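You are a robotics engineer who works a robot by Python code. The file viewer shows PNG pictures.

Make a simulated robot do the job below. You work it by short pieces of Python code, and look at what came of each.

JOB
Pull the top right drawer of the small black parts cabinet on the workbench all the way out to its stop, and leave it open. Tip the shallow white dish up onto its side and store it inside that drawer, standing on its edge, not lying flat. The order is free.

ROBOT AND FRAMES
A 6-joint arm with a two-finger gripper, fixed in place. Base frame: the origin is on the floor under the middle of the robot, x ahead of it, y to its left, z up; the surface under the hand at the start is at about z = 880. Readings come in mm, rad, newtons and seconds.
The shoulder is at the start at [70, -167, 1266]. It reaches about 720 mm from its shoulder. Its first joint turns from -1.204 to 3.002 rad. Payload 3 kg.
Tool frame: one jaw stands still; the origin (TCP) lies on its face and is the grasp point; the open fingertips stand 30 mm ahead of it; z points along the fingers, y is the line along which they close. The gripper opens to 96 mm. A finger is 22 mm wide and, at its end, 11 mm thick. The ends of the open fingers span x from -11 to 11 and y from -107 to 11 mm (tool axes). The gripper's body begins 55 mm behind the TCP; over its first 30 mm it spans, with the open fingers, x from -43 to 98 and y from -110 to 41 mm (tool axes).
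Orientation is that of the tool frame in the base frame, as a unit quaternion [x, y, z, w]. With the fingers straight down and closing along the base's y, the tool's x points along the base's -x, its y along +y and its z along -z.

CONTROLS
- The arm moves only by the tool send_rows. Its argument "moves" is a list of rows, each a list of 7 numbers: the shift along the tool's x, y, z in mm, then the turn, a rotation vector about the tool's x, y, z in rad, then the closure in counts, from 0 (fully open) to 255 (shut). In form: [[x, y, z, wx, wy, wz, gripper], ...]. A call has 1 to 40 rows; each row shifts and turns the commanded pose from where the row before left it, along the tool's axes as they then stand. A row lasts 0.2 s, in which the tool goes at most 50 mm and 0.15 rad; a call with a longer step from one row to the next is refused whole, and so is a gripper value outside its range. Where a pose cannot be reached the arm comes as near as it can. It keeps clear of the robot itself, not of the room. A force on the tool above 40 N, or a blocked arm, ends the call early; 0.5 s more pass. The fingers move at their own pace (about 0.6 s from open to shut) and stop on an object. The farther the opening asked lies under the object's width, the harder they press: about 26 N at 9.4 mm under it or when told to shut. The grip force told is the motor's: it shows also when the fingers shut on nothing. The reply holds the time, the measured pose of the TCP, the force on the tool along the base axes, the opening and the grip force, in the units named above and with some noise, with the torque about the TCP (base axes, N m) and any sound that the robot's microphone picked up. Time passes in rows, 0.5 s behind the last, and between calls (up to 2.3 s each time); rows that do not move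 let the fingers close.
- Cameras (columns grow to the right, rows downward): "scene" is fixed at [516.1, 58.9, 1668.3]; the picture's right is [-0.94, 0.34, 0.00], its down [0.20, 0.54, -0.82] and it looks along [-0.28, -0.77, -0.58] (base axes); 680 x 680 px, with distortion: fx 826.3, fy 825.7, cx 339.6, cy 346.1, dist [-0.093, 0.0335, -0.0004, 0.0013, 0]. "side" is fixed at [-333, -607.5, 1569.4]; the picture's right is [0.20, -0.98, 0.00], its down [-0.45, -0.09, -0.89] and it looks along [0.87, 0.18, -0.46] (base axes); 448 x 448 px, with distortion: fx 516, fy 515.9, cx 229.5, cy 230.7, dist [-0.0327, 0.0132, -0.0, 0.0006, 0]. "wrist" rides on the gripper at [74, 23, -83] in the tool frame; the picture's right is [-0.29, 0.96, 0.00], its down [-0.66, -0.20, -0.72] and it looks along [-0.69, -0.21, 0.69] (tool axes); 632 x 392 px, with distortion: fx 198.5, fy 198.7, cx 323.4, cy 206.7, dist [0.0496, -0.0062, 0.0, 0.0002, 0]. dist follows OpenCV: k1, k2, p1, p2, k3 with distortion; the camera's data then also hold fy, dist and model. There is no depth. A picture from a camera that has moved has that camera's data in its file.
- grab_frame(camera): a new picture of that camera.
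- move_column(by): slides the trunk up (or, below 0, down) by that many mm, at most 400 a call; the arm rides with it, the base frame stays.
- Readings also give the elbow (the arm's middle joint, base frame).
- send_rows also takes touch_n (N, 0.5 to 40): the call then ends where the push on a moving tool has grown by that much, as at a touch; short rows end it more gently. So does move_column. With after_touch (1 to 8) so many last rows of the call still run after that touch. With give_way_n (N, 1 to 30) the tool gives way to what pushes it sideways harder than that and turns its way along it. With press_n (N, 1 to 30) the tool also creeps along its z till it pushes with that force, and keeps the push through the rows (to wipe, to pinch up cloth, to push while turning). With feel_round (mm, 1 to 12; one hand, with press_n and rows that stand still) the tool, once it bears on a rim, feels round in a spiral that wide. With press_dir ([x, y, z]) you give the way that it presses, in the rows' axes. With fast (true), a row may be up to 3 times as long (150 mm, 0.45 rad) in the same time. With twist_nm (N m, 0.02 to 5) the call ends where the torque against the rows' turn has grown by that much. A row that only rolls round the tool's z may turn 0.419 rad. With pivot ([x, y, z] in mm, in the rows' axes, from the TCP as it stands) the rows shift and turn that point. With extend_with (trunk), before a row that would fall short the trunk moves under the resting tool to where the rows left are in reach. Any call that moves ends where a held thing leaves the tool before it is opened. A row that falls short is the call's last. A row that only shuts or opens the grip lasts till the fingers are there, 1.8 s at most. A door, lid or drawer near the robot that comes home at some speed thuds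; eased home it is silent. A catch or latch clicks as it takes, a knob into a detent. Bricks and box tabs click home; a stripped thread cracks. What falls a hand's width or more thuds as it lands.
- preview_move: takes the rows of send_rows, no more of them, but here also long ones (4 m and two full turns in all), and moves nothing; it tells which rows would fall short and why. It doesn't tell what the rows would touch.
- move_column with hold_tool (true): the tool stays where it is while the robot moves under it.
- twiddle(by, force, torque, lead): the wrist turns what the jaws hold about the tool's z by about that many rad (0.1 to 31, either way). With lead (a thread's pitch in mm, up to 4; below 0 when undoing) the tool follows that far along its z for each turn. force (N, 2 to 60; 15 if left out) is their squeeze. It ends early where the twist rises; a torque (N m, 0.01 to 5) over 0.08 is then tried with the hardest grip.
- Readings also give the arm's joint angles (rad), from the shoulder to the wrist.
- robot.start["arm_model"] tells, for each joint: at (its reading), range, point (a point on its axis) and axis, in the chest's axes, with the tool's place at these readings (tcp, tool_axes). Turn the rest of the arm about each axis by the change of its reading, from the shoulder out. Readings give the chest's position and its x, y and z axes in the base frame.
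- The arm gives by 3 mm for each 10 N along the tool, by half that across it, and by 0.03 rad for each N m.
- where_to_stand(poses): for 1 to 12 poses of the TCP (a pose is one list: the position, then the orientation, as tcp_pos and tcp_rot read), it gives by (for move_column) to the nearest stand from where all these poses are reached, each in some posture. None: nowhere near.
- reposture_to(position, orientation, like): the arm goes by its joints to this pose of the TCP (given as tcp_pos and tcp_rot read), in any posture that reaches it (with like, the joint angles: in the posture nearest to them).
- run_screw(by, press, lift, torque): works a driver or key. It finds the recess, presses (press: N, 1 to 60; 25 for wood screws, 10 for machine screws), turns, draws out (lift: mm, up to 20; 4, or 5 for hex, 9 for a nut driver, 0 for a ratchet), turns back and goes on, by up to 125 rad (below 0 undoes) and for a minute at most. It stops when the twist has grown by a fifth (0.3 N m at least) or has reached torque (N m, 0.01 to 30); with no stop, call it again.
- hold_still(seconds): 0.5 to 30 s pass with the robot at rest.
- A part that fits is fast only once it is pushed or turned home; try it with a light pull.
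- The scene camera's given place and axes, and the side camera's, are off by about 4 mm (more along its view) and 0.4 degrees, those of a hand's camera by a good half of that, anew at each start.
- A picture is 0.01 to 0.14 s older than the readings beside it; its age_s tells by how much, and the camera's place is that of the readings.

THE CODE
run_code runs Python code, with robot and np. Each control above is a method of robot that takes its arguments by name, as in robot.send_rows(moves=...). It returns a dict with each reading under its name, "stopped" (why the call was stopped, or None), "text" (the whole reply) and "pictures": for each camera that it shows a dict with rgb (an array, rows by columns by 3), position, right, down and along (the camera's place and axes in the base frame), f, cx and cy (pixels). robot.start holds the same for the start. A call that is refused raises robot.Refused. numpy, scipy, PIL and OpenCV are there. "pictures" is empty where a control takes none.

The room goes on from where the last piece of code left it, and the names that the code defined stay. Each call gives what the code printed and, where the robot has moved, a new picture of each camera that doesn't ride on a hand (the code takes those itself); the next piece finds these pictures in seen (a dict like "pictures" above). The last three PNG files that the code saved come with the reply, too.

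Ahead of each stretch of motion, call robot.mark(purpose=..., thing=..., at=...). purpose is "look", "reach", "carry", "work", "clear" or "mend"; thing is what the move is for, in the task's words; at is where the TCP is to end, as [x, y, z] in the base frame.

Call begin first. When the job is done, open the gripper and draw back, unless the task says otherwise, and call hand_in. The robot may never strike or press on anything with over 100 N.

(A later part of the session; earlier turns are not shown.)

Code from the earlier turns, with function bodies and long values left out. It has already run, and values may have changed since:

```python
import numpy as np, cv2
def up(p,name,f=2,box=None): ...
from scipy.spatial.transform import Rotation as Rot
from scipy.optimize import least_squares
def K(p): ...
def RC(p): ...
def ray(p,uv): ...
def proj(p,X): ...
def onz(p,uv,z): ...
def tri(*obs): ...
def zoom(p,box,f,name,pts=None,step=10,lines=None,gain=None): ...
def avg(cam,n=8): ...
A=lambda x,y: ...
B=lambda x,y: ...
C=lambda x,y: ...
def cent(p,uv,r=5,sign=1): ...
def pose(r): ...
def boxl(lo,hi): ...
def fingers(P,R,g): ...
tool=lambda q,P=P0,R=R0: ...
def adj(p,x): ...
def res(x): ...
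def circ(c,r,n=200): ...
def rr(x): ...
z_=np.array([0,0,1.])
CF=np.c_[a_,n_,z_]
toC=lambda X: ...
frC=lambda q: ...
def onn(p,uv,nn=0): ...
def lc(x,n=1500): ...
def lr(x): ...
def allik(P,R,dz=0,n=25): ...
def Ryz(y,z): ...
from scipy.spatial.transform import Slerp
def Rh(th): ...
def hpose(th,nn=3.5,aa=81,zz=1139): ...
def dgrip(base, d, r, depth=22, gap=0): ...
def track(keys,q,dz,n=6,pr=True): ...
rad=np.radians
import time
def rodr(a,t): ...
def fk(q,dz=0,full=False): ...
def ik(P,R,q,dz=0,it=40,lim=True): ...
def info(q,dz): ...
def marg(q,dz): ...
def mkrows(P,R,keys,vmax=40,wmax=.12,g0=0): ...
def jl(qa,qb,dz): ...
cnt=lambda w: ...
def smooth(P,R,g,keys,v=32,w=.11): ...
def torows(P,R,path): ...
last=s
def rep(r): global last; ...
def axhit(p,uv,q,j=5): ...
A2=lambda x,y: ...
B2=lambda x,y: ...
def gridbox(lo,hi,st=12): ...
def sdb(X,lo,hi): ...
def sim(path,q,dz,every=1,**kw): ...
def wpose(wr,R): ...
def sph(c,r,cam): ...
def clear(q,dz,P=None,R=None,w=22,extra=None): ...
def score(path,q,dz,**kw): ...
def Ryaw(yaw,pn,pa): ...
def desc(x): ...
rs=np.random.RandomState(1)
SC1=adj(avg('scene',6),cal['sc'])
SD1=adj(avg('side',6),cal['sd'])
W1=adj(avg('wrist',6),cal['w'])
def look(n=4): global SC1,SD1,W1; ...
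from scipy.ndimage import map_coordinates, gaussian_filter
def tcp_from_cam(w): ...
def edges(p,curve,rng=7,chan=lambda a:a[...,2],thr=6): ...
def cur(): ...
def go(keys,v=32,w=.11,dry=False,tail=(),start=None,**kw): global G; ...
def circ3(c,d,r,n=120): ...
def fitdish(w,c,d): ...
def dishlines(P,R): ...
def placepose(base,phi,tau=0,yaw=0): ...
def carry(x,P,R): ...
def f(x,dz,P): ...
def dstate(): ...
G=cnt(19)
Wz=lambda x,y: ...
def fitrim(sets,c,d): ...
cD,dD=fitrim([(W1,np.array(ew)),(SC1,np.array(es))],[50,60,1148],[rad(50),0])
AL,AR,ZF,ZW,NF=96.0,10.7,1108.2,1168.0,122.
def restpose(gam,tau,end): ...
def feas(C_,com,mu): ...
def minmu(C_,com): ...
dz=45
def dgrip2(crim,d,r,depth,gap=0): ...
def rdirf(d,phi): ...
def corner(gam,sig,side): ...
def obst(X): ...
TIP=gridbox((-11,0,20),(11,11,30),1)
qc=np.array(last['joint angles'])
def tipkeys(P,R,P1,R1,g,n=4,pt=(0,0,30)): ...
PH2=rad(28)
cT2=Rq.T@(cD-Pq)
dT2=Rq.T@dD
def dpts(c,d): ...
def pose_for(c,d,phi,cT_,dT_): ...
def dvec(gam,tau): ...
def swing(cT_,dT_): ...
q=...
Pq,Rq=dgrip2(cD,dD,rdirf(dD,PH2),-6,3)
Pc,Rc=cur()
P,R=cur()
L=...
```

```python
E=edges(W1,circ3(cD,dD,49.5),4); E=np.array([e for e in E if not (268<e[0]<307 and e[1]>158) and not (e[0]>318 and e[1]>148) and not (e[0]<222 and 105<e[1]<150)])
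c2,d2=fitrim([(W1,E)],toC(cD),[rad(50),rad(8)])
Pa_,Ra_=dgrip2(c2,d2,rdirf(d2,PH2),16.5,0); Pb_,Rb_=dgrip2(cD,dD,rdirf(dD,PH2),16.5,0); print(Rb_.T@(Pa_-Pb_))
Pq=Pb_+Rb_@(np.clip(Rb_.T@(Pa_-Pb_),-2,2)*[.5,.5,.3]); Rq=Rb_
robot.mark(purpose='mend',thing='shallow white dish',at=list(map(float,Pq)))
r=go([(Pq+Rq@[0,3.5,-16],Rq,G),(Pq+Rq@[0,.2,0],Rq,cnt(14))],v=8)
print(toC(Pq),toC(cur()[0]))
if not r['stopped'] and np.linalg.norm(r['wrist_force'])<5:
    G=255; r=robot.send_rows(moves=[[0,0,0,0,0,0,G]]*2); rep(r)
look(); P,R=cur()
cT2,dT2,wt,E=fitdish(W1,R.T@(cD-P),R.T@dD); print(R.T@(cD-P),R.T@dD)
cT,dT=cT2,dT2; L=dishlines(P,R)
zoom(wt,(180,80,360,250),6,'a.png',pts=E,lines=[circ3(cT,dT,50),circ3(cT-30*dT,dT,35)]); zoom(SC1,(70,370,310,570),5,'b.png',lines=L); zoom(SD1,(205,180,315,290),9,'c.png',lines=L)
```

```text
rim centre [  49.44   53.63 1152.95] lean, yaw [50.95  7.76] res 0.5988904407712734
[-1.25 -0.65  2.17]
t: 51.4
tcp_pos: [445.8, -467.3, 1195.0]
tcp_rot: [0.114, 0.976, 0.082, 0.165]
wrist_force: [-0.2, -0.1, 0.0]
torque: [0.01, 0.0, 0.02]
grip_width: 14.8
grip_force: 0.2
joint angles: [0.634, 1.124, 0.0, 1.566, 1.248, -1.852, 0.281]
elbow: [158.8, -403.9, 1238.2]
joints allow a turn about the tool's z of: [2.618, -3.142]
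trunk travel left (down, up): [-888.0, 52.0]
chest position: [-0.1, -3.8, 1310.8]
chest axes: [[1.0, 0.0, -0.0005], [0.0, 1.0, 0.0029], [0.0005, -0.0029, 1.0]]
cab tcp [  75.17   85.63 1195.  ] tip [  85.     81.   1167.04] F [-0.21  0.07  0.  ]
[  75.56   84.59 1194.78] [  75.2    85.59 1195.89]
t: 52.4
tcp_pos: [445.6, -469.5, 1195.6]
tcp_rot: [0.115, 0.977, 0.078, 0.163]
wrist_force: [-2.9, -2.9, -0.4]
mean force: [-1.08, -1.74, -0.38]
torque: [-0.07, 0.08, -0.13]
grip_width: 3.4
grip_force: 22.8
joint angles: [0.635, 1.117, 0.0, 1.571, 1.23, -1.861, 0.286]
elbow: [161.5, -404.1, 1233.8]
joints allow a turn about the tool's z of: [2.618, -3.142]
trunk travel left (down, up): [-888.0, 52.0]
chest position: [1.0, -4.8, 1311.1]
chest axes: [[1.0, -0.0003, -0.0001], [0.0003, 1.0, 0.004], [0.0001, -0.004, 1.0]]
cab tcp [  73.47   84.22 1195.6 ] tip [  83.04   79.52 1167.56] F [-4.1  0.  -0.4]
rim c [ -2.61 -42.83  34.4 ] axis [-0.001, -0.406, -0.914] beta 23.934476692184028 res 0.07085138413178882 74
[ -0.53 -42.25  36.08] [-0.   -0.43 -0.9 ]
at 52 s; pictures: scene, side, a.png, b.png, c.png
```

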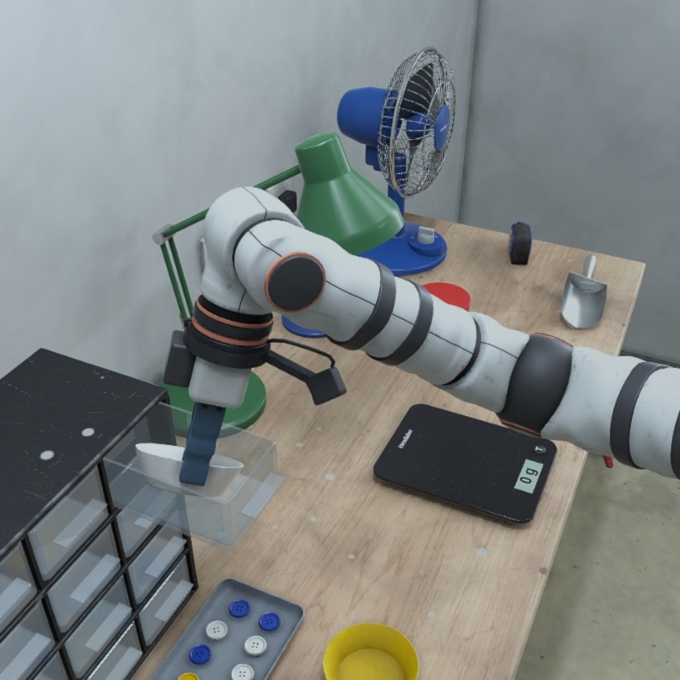

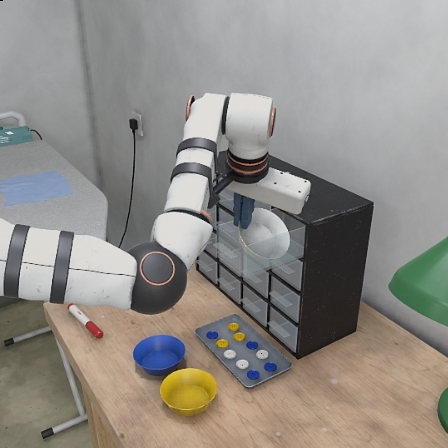

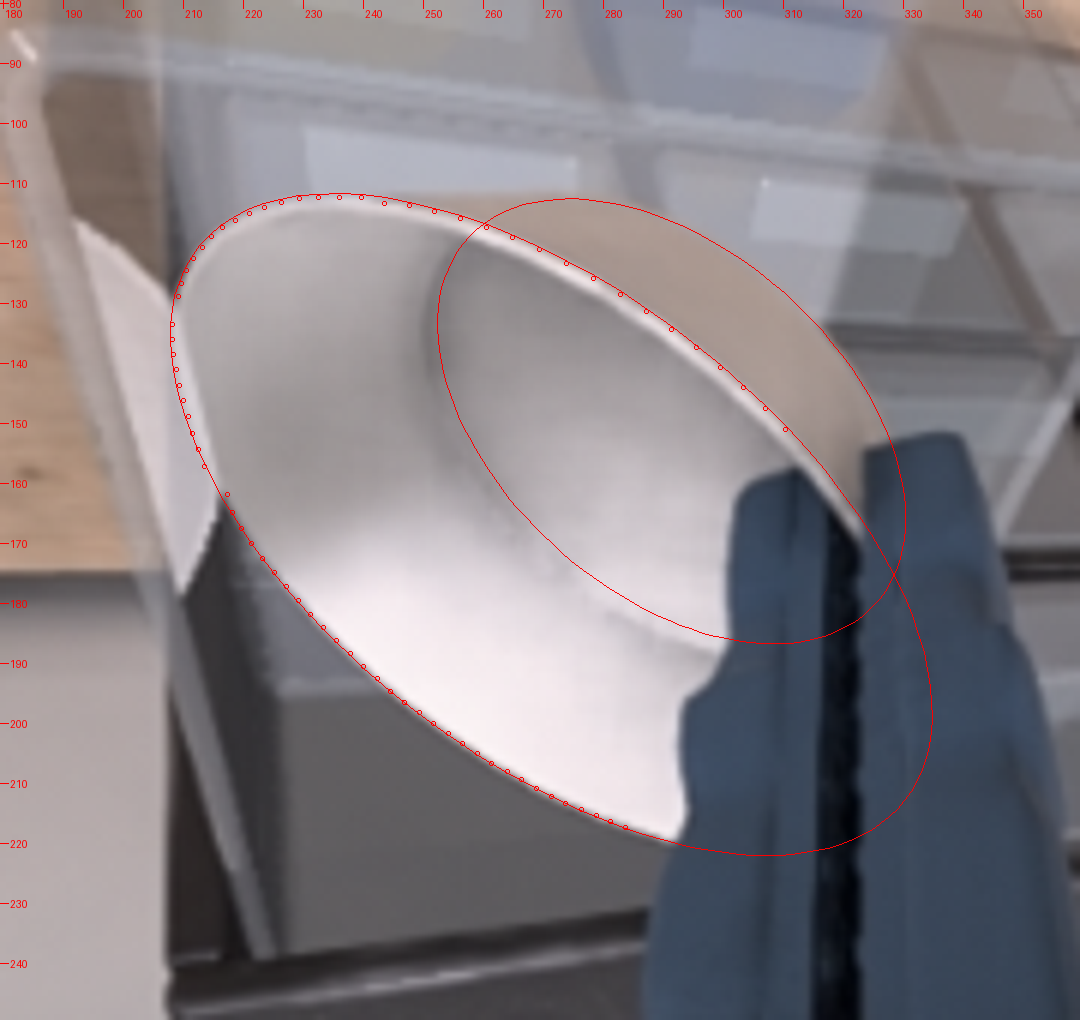

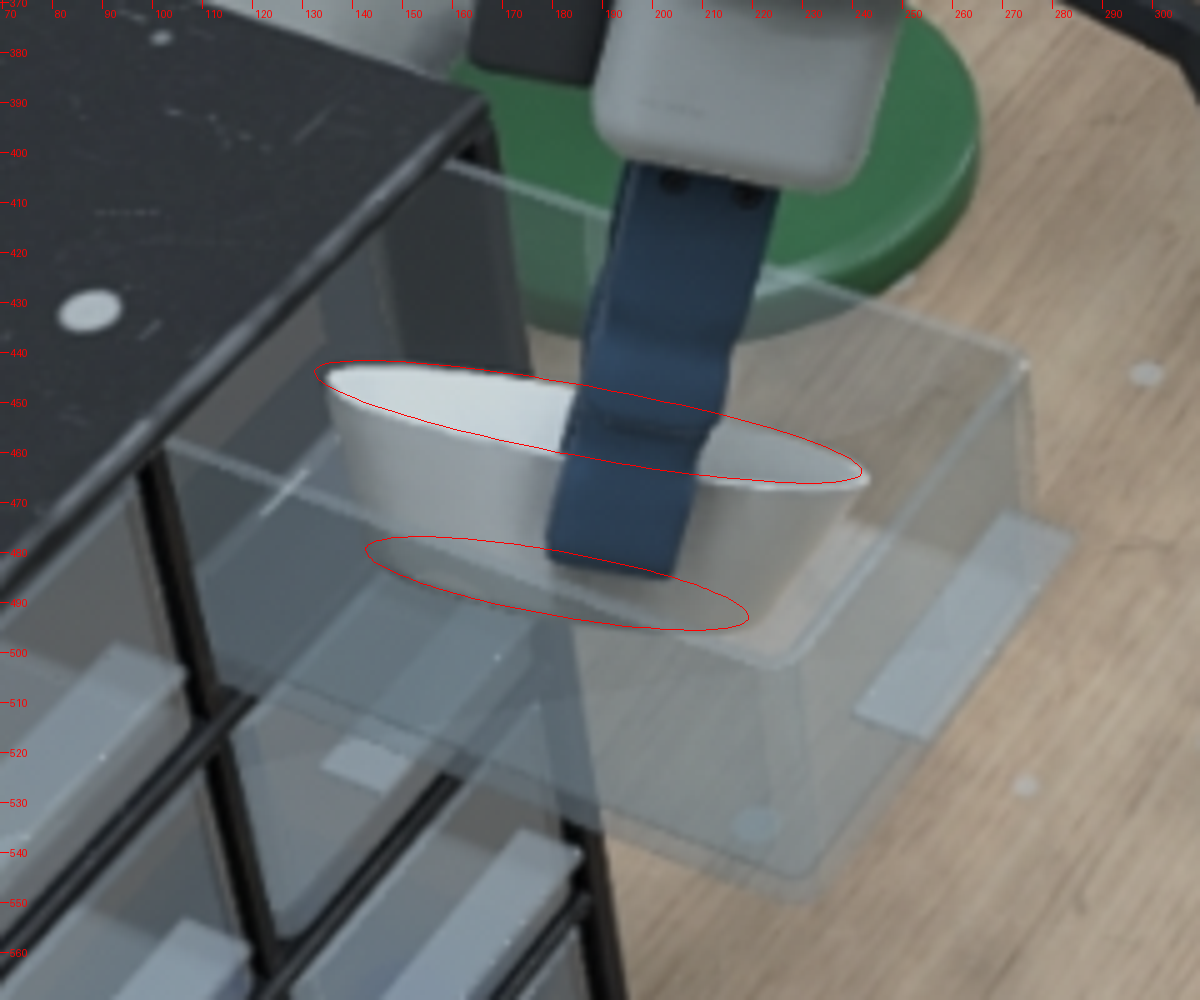

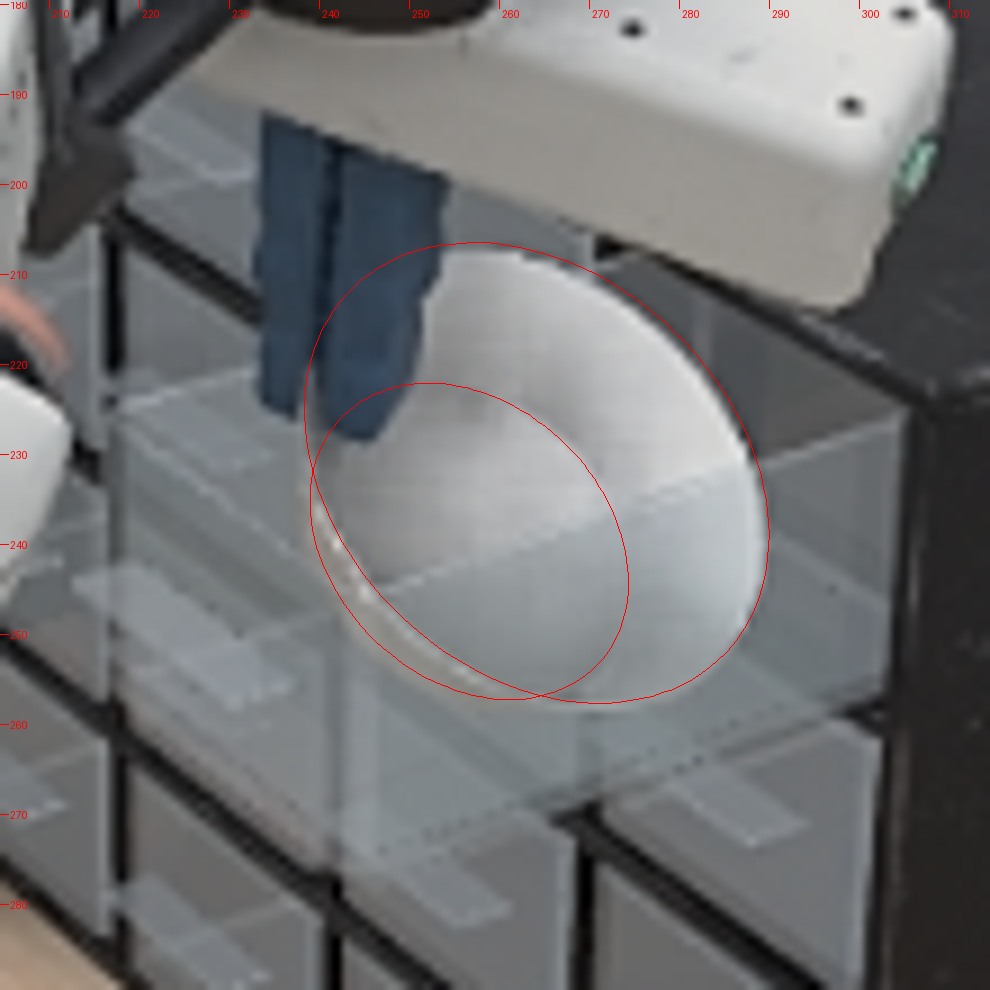

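```python
Pc,Rc=cur(); qc=np.array(last['joint angles']); DP=dpts(cT,dT); m0=toC(Pc+Rc@(cT-15*dT)); print(m0)
def swing(x):
    K_=[]
    for m,gam,tau,ph in ((m0+[0,2,22],-6,45,x[0]),([55,62,1203],x[1],x[2],x[3]),([x[4],x[5],1214],55,x[6],x[7]),([x[8],x[9],1222],100,x[10],x[11]),([51,53,1219],138,-14,4)):
        d=dvec(gam,tau); K_.append((*pose_for(frC(m)+15*d,d,rad(ph),cT,dT),255))
    return K_
def f(x):
    path=smooth(Pc,Rc,255,swing(x),20,.12)
    sv,lm,cl,er=score(path[5:],[.7,1.1,0,1.5,1.2,-1.85,.4],45,extra=DP); s2=score(path[:5],qc,45)
    sv=min(sv,s2[0]);lm=min(lm,s2[1]);er=max(er,s2[3])
    return min(sv/.15,lm/.12,cl/10)-10*er+.1*(sv/.15+lm/.12)-.015*len(path),(sv,lm,cl,er,len(path))
xb=np.array([28,10,42,18,55,58,33,8,58,55,22,20.]); fb=f(xb); print(fb); t0=time.time()
while time.time()-t0<45:
    x=xb+rs.randn(12)*3*(rs.rand(12)<.35); fx=f(x)
    if fx[0]>fb[0]: xb,fb=x,fx
print(xb,fb)
q=sim(smooth(Pc,Rc,255,swing(xb),20,.12),qc,45,extra=DP)
```

```text
[  58.61   54.73 1144.7 ]
(np.float64(-0.08487256729515641), (np.float64(0.19016468264018843), np.float64(0.024464242240615608), 8, np.float64(9.045762609250956e-05), 29))
[27.19  4.69 39.93 22.07 84.96 54.36 32.18  6.93 49.72 52.24  9.39 17.53] (np.float64(0.8036818691915064), (np.float64(0.1696172054644981), np.float64(0.13369728206324583), 10, np.float64(8.106695041973854e-05), 28))
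0 e0.00 dq0.04 [ 0.65  1.14  1.53  1.26 -1.85  0.27] sv 0.22 elb [ -84.  333. 1240.] wr [   6.  114. 1379.] tip [  81.   80. 1175.] [(0, 'dish-wr'), (1, 'dish-wl')]
1 e0.00 dq0.08 [ 0.67  1.18  1.51  1.35 -1.82  0.29] sv 0.20 elb [ -91.  334. 1250.] wr [  -6.  112. 1388.] tip [  80.   80. 1188.] [(1, 'dish-wr'), (5, 'dish-cab')]
2 e0.00 dq0.10 [ 0.72  1.2   1.5   1.37 -1.84  0.4 ] sv 0.20 elb [ -92.  332. 1257.] wr [ -14.  115. 1405.] tip [  79.   80. 1209.] [(1, 'dish-wr'), (10, 'dish-cab')]
3 e0.00 dq0.12 [ 0.78  1.19  1.49  1.36 -1.87  0.52] sv 0.20 elb [ -88.  330. 1261.] wr [ -18.  118. 1422.] tip [  79.   79. 1228.] [(3, 'dish-wr'), (21, 'dish-cab')]
4 e0.00 dq0.13 [ 0.76  1.23  1.52  1.39 -1.83  0.65] sv 0.18 elb [ -96.  332. 1265.] wr [ -19.  123. 1426.] tip [  79.   77. 1234.] [(7, 'dish-wr'), (27, 'dish-cab')]
5 e0.00 dq0.14 [ 0.72  1.25  1.56  1.39 -1.77  0.79] sv 0.17 elb [-102.  335. 1268.] wr [ -16.  129. 1427.] tip [  81.   73. 1238.] [(10, 'dish-wr'), (27, 'dish-wf')]
6 e0.00 dq0.13 [ 0.72  1.25  1.58  1.36 -1.75  0.92] sv 0.17 elb [-102.  335. 1266.] wr [ -11.  133. 1428.] tip [  84.   69. 1241.] [(12, 'dish-wr'), (27, 'dish-wf')]
7 e0.00 dq0.12 [ 0.73  1.22  1.6   1.29 -1.75  1.04] sv 0.18 elb [ -96.  333. 1262.] wr [  -4.  136. 1429.] tip [  88.   64. 1243.] [(16, 'dish-wr'), (27, 'dish-wl')]
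8 e0.00 dq0.12 [ 0.75  1.17  1.61  1.21 -1.77  1.16] sv 0.20 elb [ -86.  330. 1255.] wr [   4.  138. 1430.] tip [  92.   58. 1245.] [(20, 'dish-wr'), (22, 'dish-wl')]
9 e0.00 dq0.11 [ 0.78  1.11  1.62  1.11 -1.79  1.27] sv 0.22 elb [ -73.  326. 1248.] wr [  13.  140. 1430.] tip [  96.   53. 1246.] [(18, 'dish-wl'), (25, 'dish-wr')]
10 e0.00 dq0.10 [ 0.81  1.06  1.62  1.01 -1.82  1.37] sv 0.25 elb [ -60.  323. 1242.] wr [  22.  143. 1430.] tip [ 100.   48. 1247.] [(15, 'dish-wl'), (29, 'dish-cab')]
11 e0.00 dq0.10 [ 0.83  1.    1.62  0.92 -1.85  1.47] sv 0.27 elb [ -48.  321. 1236.] wr [  31.  145. 1431.] tip [ 102.   45. 1248.] [(12, 'dish-wl'), (30, 'dish-cab')]
12 e0.00 dq0.10 [ 0.85  0.96  1.63  0.83 -1.87  1.57] sv 0.28 elb [ -38.  319. 1232.] wr [  39.  148. 1431.] tip [ 103.   43. 1249.] [(11, 'dish-wl'), (30, 'dish-wf')]
13 e0.00 dq0.10 [ 0.81  0.95  1.68  0.75 -1.86  1.67] sv 0.28 elb [ -37.  321. 1225.] wr [  48.  159. 1428.] tip [ 101.   41. 1250.] [(11, 'dish-wl'), (31, 'dish-wf')]
14 e0.00 dq0.11 [ 0.76  0.94  1.75  0.64 -1.85  1.76] sv 0.28 elb [ -38.  325. 1217.] wr [  58.  174. 1422.] tip [  96.   40. 1251.] [(12, 'dish-wl'), (34, 'dish-wf')]
15 e0.00 dq0.13 [ 0.71  0.91  1.8   0.52 -1.85  1.83] sv 0.27 elb [ -36.  328. 1208.] wr [  68.  187. 1415.] tip [  90.   40. 1253.] [(15, 'dish-wl'), (31, 'dish-wr')]
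16 e0.00 dq0.15 [ 0.68  0.87  1.84  0.37 -1.86  1.88] sv 0.28 elb [ -30.  332. 1197.] wr [  79.  199. 1407.] tip [  83.   41. 1254.] [(17, 'dish-wl'), (28, 'dish-wr')]
17 e0.00 dq0.17 [ 0.67  0.81  1.85  0.19 -1.86  1.91] sv 0.30 elb [ -18.  335. 1186.] wr [  90.  209. 1399.] tip [  75.   42. 1256.] [(18, 'dish-wl'), (25, 'dish-wr')]
18 e0.00 dq0.19 [ 0.67  0.73  1.84  0.01 -1.86  1.92] sv 0.33 elb [  -1.  340. 1174.] wr [ 102.  216. 1390.] tip [  69.   43. 1258.] [(20, 'dish-wl'), (23, 'dish-wr')]
19 e0.00 dq0.19 [ 0.67  0.65  1.81 -0.19 -1.84  1.92] sv 0.37 elb [  18.  345. 1164.] wr [ 117.  221. 1380.] tip [  64.   45. 1259.] [(21, 'dish-wl'), (22, 'dish-wr')]
20 e0.00 dq0.18 [ 0.68  0.57  1.77 -0.36 -1.8   1.96] sv 0.41 elb [  34.  351. 1156.] wr [ 132.  224. 1369.] tip [  62.   46. 1261.] [(21, 'dish-wl'), (22, 'dish-wr')]
21 e0.00 dq0.16 [ 0.68  0.51  1.72 -0.52 -1.75  2.02] sv 0.45 elb [  48.  357. 1149.] wr [ 148.  225. 1357.] tip [  60.   47. 1262.] [(21, 'dish-wl'), (21, 'dish-wr')]
22 e0.00 dq0.15 [ 0.68  0.45  1.67 -0.67 -1.7   2.1 ] sv 0.47 elb [  60.  363. 1144.] wr [ 163.  224. 1345.] tip [  59.   48. 1262.] [(21, 'dish-wr'), (22, 'dish-wl')]
23 e0.00 dq0.14 [ 0.68  0.4   1.59 -0.81 -1.67  2.21] sv 0.49 elb [  71.  368. 1141.] wr [ 179.  220. 1332.] tip [  59.   50. 1262.] [(21, 'dish-wr'), (22, 'dish-wl')]
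24 e0.00 dq0.13 [ 0.7   0.36  1.51 -0.94 -1.64  2.32] sv 0.49 elb [  82.  372. 1141.] wr [ 196.  214. 1320.] tip [  59.   52. 1261.] [(21, 'dish-wr'), (22, 'dish-wl')]
25 e0.00 dq0.13 [ 0.72  0.33  1.41 -1.06 -1.63  2.45] sv 0.48 elb [  92.  374. 1142.] wr [ 212.  207. 1307.] tip [  61.   54. 1260.] [(22, 'dish-wl'), (22, 'dish-wr')]
26 e0.00 dq0.09 [ 0.74  0.31  1.34 -1.13 -1.64  2.54] sv 0.46 elb [  98.  374. 1145.] wr [ 223.  200. 1299.] tip [  62.   56. 1259.] [(21, 'dish-wl'), (24, 'dish-wr')]
27 e0.00 dq0.05 [ 0.75  0.3   1.3  -1.17 -1.64  2.59] sv 0.45 elb [ 102.  374. 1147.] wr [ 228.  197. 1296.] tip [  63.   57. 1258.] [(21, 'dish-wl'), (24, 'dish-wr')]
at 52 s; pictures: none, as the robot has not moved
```

```python
def swing(x):
    K_=[]
    for m,gam,tau,ph in ((m0+[1,2,22],-6,45,x[0]),([61,61,1203],x[1],x[2],x[3]),([x[4],x[5],1214],55,x[6],x[7]),([x[8],x[9],1220],100,x[10],x[11]),([52,53,1212],138,-14,4)):
        d=dvec(gam,tau); K_.append((*pose_for(frC(m)+15*d,d,rad(ph),cT,dT),255))
    return K_
x=xb.copy(); x[2]=38; x[4]=70; x[7]=12; x[8]=56; x[11]=15
fx=f(x); print(fx)
if fx[1][0]>.12 and fx[1][1]>.08 and fx[1][2]>=8 and fx[1][3]<.003:
    K_=swing(x)
    robot.mark(purpose='mend',thing='shallow white dish',at=list(map(float,K_[-1][0])))
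    r=go(K_,v=18,w=.12,start=(Pc,Rc))
    look(6); P,R=dstate()
    c3,d3,wt,E=fitdish(W1,cT,dT)
    DRW=[frC(l) for l in boxl((AR,0,ZF),(AL,122,ZW))]+[frC([[0,0,1179.6],[50,0,1179.6],[100,0,1179.6]])]
    L=dishlines(P,R)+DRW
    zoom(W1,(100,60,400,330),4,'a.png',lines=L); zoom(SC1,(70,330,310,570),5,'b.png',lines=L); zoom(SD1,(185,140,325,300),7,'c.png',lines=L)
```

```text
(np.float64(0.7911594700428943), (np.float64(0.1474222908237124), np.float64(0.15696782760128225), 11, np.float64(7.438523320650658e-05), 28))
t: 59.1
tcp_pos: [463.6, -463.2, 1256.9]
tcp_rot: [0.768, -0.005, -0.046, 0.639]
wrist_force: [0.5, -0.1, 0.0]
torque: [0.04, 0.01, -0.01]
grip_width: 3.4
grip_force: 22.1
joint angles: [0.747, 0.283, 0.0, 1.299, -1.176, -1.646, 2.601]
elbow: [262.1, -241.6, 1144.1]
joints allow a turn about the tool's z of: [0.349, -5.585]
trunk travel left (down, up): [-888.0, 52.0]
chest position: [2.0, -2.5, 1311.6]
chest axes: [[1.0, 0.0, -0.0011], [0.0, 1.0, 0.002], [0.0011, -0.002, 1.0]]
cab tcp [  90.65   75.94 1256.9 ] tip [  68.21   56.77 1251.52] F [ 0.28 -0.42  0.  ]
dish base [  48.1    43.86 1213.22] axis [0.722, 0.653, -0.23]
code31:12: RuntimeWarning: invalid value encountered in sqrt
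  dd=np.array([x[3],x[4],-np.sqrt(1-x[3]**2-x[4]**2)]); X=o+rays*(((x[:3]-o)@dd)/(rays@dd))[:,None]; return np.linalg.norm(X-x[:3],axis=1)-49.7
rim c [  8.95 -10.41  -6.18] axis [-0.156, -0.425, -0.892] beta 25.455050574451413 res 0.24242258176288445 26
at 59 s; pictures: scene, side, a.png, b.png, c.png
```

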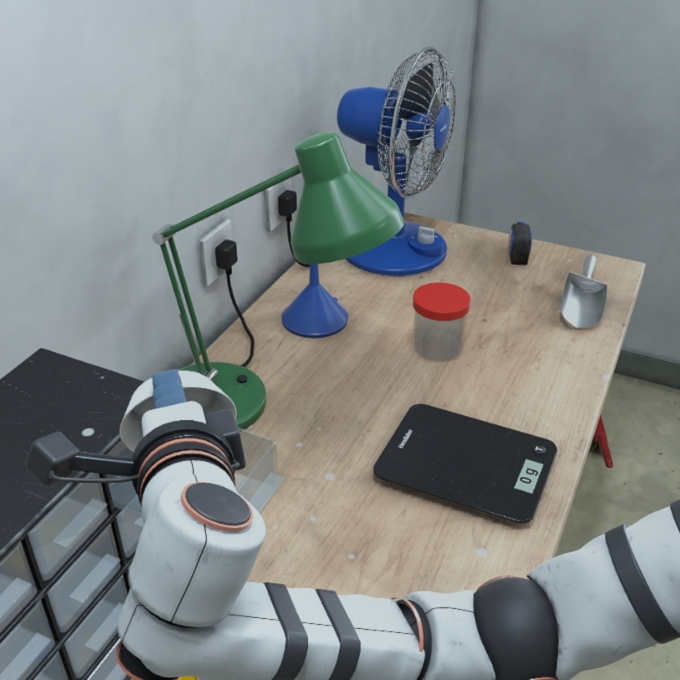

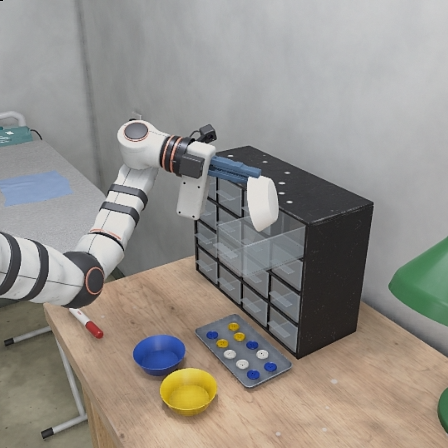

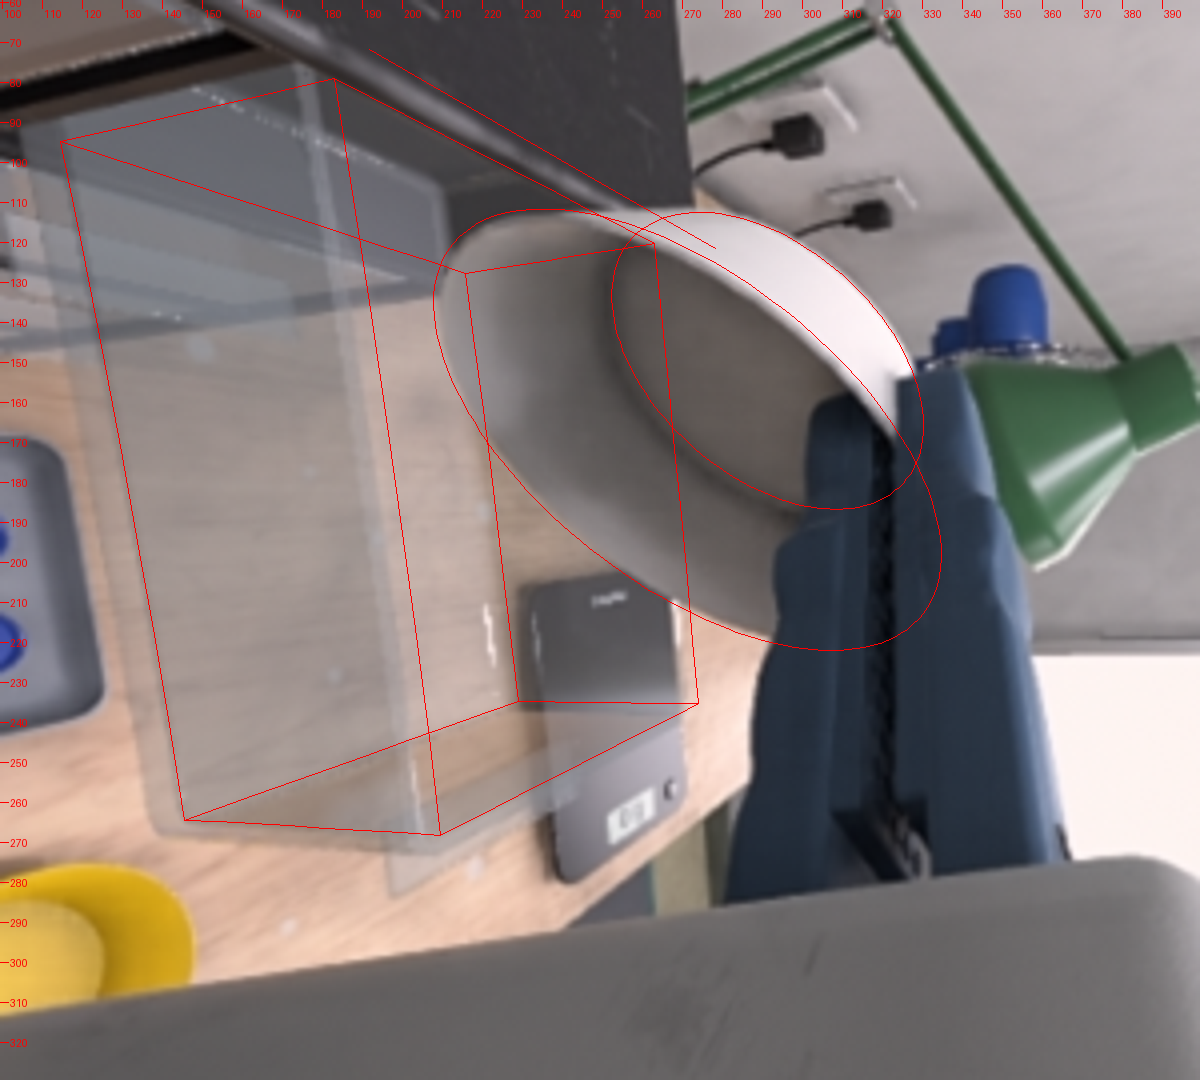

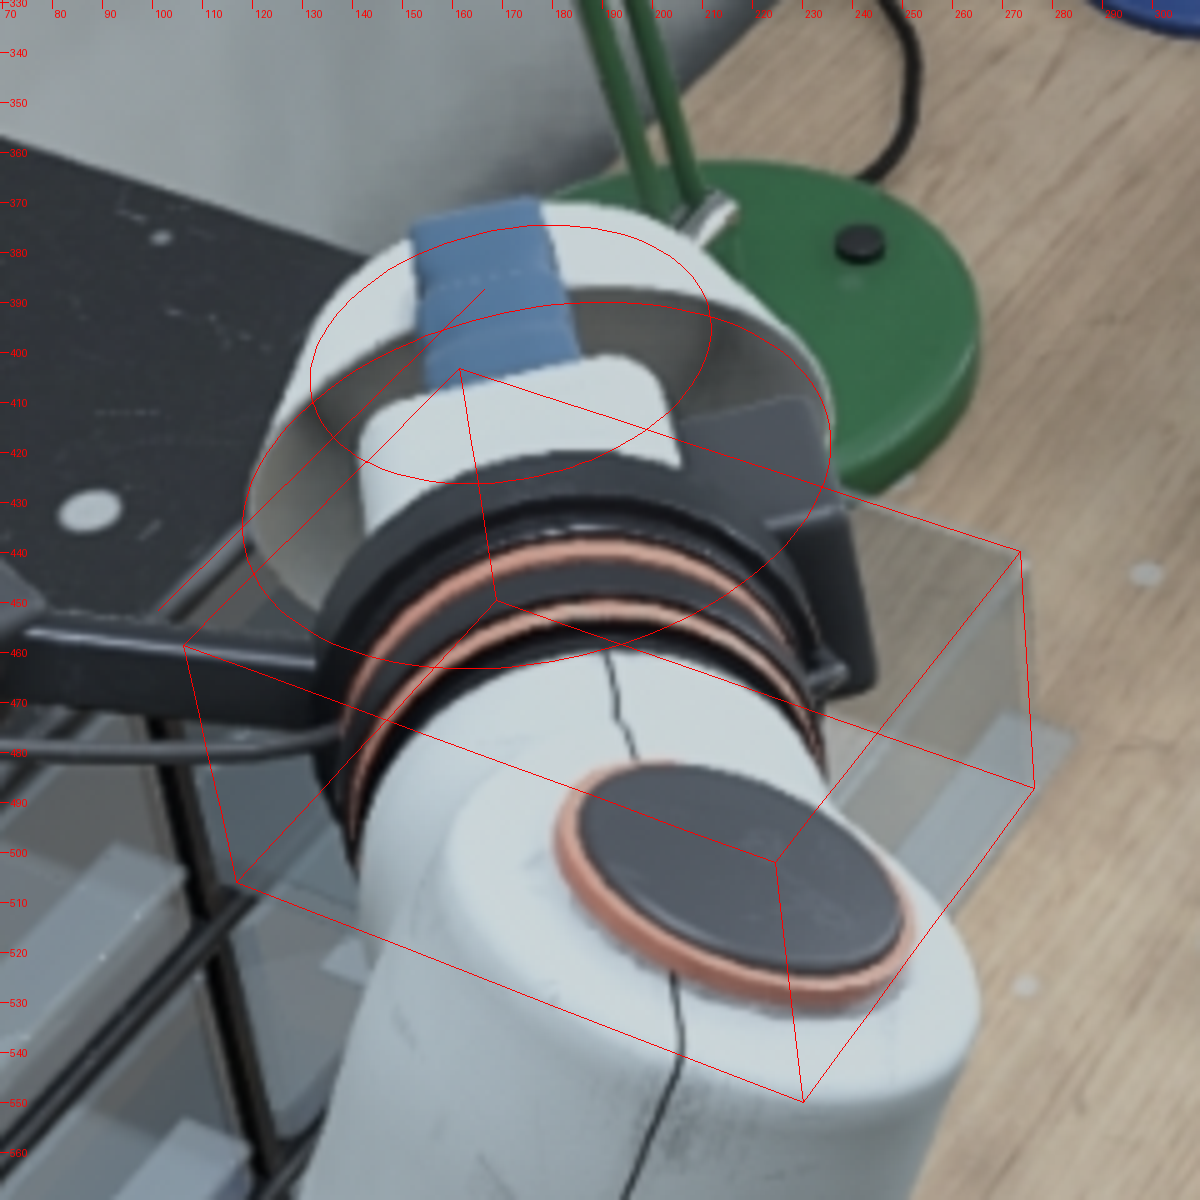

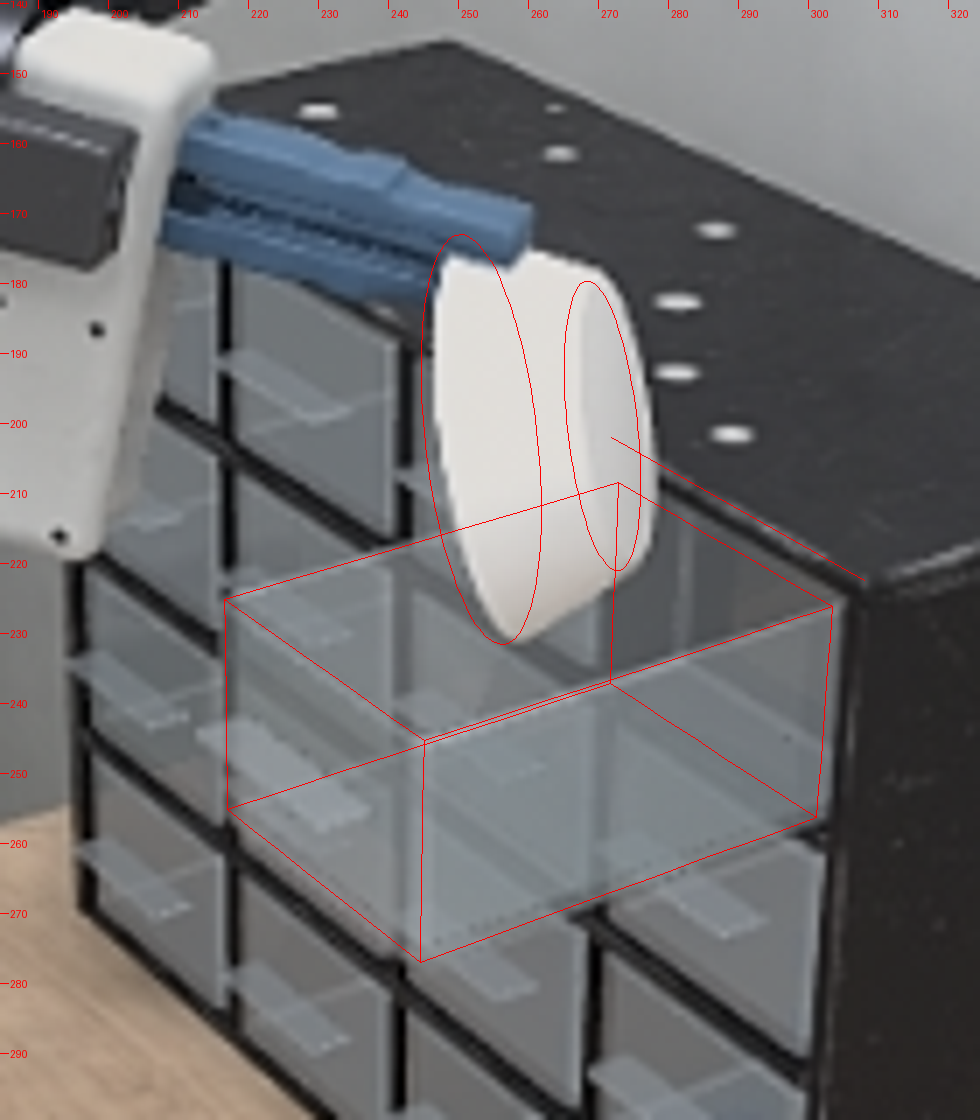

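```python
def fit2(sets,c,d,RB=35.5):
    def un(x): return frC(x[:3]),dvec(x[3],x[4])
    def rs_(x):
        cc,dd=un(x); o=[]
        for p,E,which in sets:
            uv=proj(p,circ3(cc,dd,50,400) if which=='rim' else circ3(cc-29.7*dd,dd,RB,400))
            for e in np.array(E):
                i=np.linalg.norm(uv[:-1]-e,axis=1).argmin(); t=uv[i+1]-uv[i-1 if i else -2]; t/=np.linalg.norm(t); o.append(t[0]*(e[1]-uv[i,1])-t[1]*(e[0]-uv[i,0]))
        return o
    f_=least_squares(rs_,np.r_[c,d],loss='soft_l1'); print('rim centre',f_.x[:3],'yaw, lean',f_.x[3:],'res',np.std(f_.fun)); return un(f_.x)
S7=lambda x,y:(185+x/7-.5,140+y/7-.5); C5=lambda x,y:(70+x/5-.5,330+y/5-.5)
sets=[(SD1,[S7(*q) for q in [(438,268),(433,330),(440,430),(465,540),(495,622),(512,644)]],'rim'),(SD1,[S7(*q) for q in [(580,350),(590,450),(658,480),(646,370),(605,274),(652,545)]],'base'),
(SC1,[C5(*q) for q in [(340,377),(400,337),(620,286),(720,298),(800,345),(243,520),(272,580)]],'rim'),(SC1,[C5(*q) for q in [(560,202),(640,212),(330,305),(400,243)]],'base')]
P,R=cur(); cr=P+R@cT; print(toC(cr), np.degrees(np.arcsin((R@dT)[2])))
ct,dt=fit2(sets,toC(cr),[138,-13]); OFF=ct-cr; print(OFF@CF)
for gam in (42,44,46):
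  for sg in (13,15):
    t,d,C_,gap=restpose(rad(gam),-rad(sg),'back'); c,dd=corner(gam,sg,'R'); print(gam,sg,toC(c),'gap',round(gap,1),[minmu(C_,t+h*d) for h in (9,11,13)],[np.round([AL+AR-p[0],p[1],p[2]]) for p,_ in C_])
```

```text
[  69.75   63.44 1206.31] -13.31048205785841
rim centre [  66.05   61.61 1207.85] yaw, lean [136.45 -15.49] res 0.4980546423077688
[-3.7  -1.83  1.54]
42 13 [  56.91   43.66 1156.92] gap 4.6 [0.16875, 0.13125, 0.1] [array([  49.,   36., 1108.]), array([  11.,   48., 1155.]), array([  60.,    0., 1173.])]
42 15 [  56.95   43.5  1156.5 ] gap 4.3 [0.1375, 0.1, 0.06875] [array([  47.,   35., 1108.]), array([  11.,   48., 1155.]), array([  60.,    0., 1173.])]
44 13 [  57.05   43.54 1156.92] gap 3.3 [0.16875, 0.13125, 0.1] [array([  49.,   36., 1108.]), array([  11.,   47., 1156.]), array([  61.,    0., 1173.])]
44 15 [  57.08   43.36 1156.5 ] gap 3.0 [0.1375, 0.1, 0.06875] [array([  48.,   34., 1108.]), array([  11.,   46., 1155.]), array([  62.,    0., 1173.])]
46 13 [  57.14   43.36 1156.92] gap 2.1 [0.16875, 0.13125, 0.1] [array([  49.,   35., 1108.]), array([  11.,   45., 1156.]), array([  63.,    0., 1173.])]
46 15 [  57.15   43.17 1156.5 ] gap 1.8 [0.1375, 0.1, 0.06875] [array([  48.,   34., 1108.]), array([  11.,   45., 1156.]), array([  63.,    0., 1173.])]
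at 59 s; pictures: none, as the robot has not moved
```

```python
from scipy.spatial import ConvexHull
def hull(p,c,d,RB=36.5,H=30):
    uv=proj(p,np.r_[circ3(c,d,50,200),circ3(c-(H-1.5)*d,d,RB+.3,200),circ3(c-H*d,d,RB-1.5,200)]); h=ConvexHull(uv); return uv[h.vertices],h.equations
def siledges(p,c,d,rng=2.5,thr=10,n=120):
    V,_=hull(p,c,d); V=np.r_[V,V[:1]]; s_=np.r_[0,np.cumsum(np.linalg.norm(np.diff(V,axis=0),axis=1))]; t=np.linspace(0,s_[-1],n,endpoint=False)
    uv=np.c_[np.interp(t,s_,V[:,0]),np.interp(t,s_,V[:,1])]; tg=np.roll(uv,-1,0)-np.roll(uv,1,0); nr=np.c_[tg[:,1],-tg[:,0]]; nr/=np.linalg.norm(nr,axis=1)[:,None]; nr*=np.sign(((uv-uv.mean(0))*nr).sum(1))[:,None]
    im=p['rgb'].astype(float).mean(2); im=(im/255)**2.2*255; ss=np.arange(-rng,rng,.1); o=[]
    for u,nv in zip(uv,nr):
        pr=map_coordinates(im,(u+ss[:,None]*nv).T[::-1],order=3); g=-np.gradient(pr,ss); i=g.argmax()
        if g[i]>thr and 1<i<len(ss)-2: o.append(u+ss[i]*nv)
    return np.array(o)
def fitsil(sets,c,d,free=False):
    def rs_(x):
        o=[]
        for p,E in sets:
            _,eq=hull(p,frC(x[:3]),dvec(x[3],x[4]),*(x[5:] if free else ())); o+=list((E@eq[:,:2].T+eq[:,2]).max(1))
        return o
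    f_=least_squares(rs_,np.r_[c,d,[36.5,30] if free else []],loss='cauchy',f_scale=.3,diff_step=1e-5); print(f_.x,'res',np.median(np.abs(f_.fun))); return frC(f_.x[:3]),dvec(*f_.x[3:5])
Es=siledges(SD1,ct,dt,thr=25); Ec=siledges(SC1,ct,dt,3,thr=25); Ec=Ec[Ec[:,1]<420]
fitsil([(SD1,Es),(SC1,Ec)],toC(ct),[137,-14],True)
ct,dt=fitsil([(SD1,Es),(SC1,Ec)],toC(ct),[137,-14]); OFF=ct-cr; print(OFF@CF)
zoom(SD1,(230,160,295,240),12,'c.png',pts=Es,lines=[circ3(ct,dt,50),circ3(ct-29.3*dt,dt,36.3)])
```

```text
[  66.02   62.08 1208.43  137.46  -14.41   36.23   29.74] res 0.09026124997268425
[  66.22   62.26 1208.19  137.1   -14.32] res 0.11430376244885565
[-3.53 -1.18  1.87]
at 59 s; pictures: c.png
```

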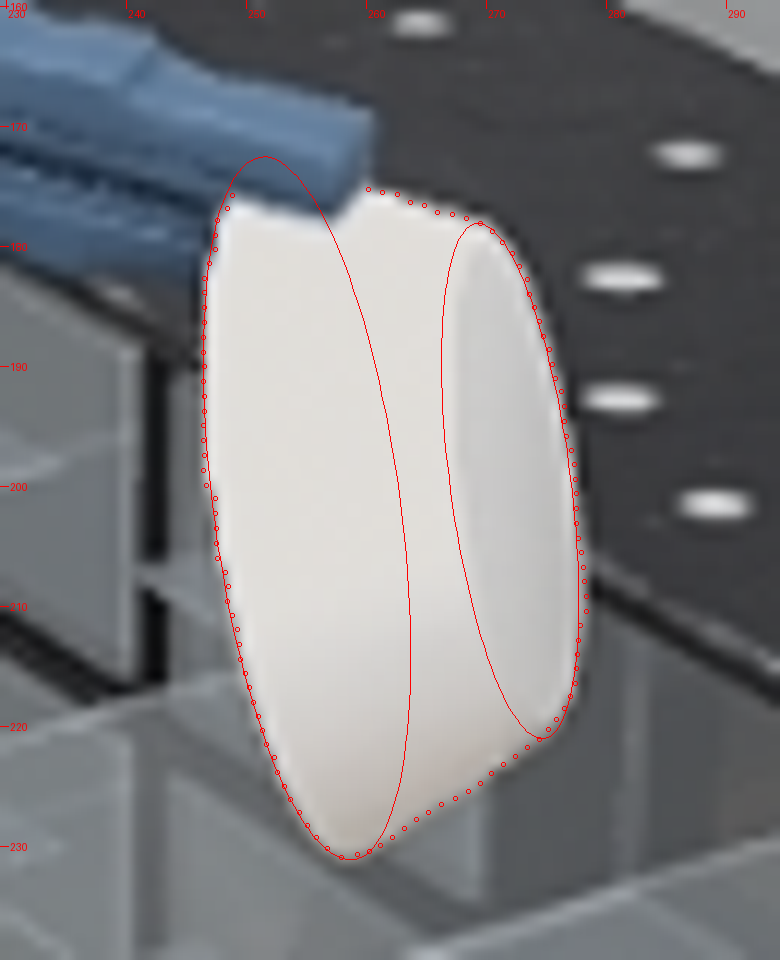

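```python
P,R=cur(); cTt=R.T@(ct-P); dTt=R.T@dt
tgt=lambda c:frC(c)-R@cTt
robot.mark(purpose='mend',thing='shallow white dish',at=list(map(float,tgt([57.5,44,1156.7]))))
r=go([(tgt([59.6,54,1185]),R,255),(tgt([59.4,52,1168]),R,255),(tgt([59.3,48,1160.5]),R,255)],v=10,start=(P,R))
look(6); P,R=cur(); print('pred',toC(P+R@cTt))
L=[circ3(P+R@cTt,R@dTt,50),circ3(P+R@(cTt-29.3*dTt),R@dTt,36.3)]
zoom(W1,(100,60,400,330),4,'a.png'); zoom(SC1,(70,370,310,570),5,'b.png',lines=L); zoom(SD1,(185,170,325,300),8,'c.png',lines=L)
```

```text
t: 61.0
tcp_pos: [468.9, -479.1, 1207.2]
tcp_rot: [0.768, -0.005, -0.046, 0.639]
wrist_force: [0.3, 0.2, -0.6]
torque: [0.04, -0.02, 0.02]
grip_width: 3.4
grip_force: 22.9
joint angles: [0.67, 0.307, 0.0, 1.211, -1.14, -1.595, 2.752]
elbow: [246.9, -246.2, 1133.4]
joints allow a turn about the tool's z of: [0.175, -5.76]
trunk travel left (down, up): [-888.0, 52.0]
chest position: [1.8, -2.5, 1311.6]
chest axes: [[1.0, 0.0, -0.001], [0.0, 1.0, 0.0021], [0.001, -0.0021, 1.0]]
cab tcp [  83.16   60.95 1207.2 ] tip [  60.72   41.78 1201.82] F [ 0.35 -0.07 -0.6 ]
pred [  57.02   47.63 1158.94]
at 61 s; pictures: scene, side, a.png, b.png, c.png
```

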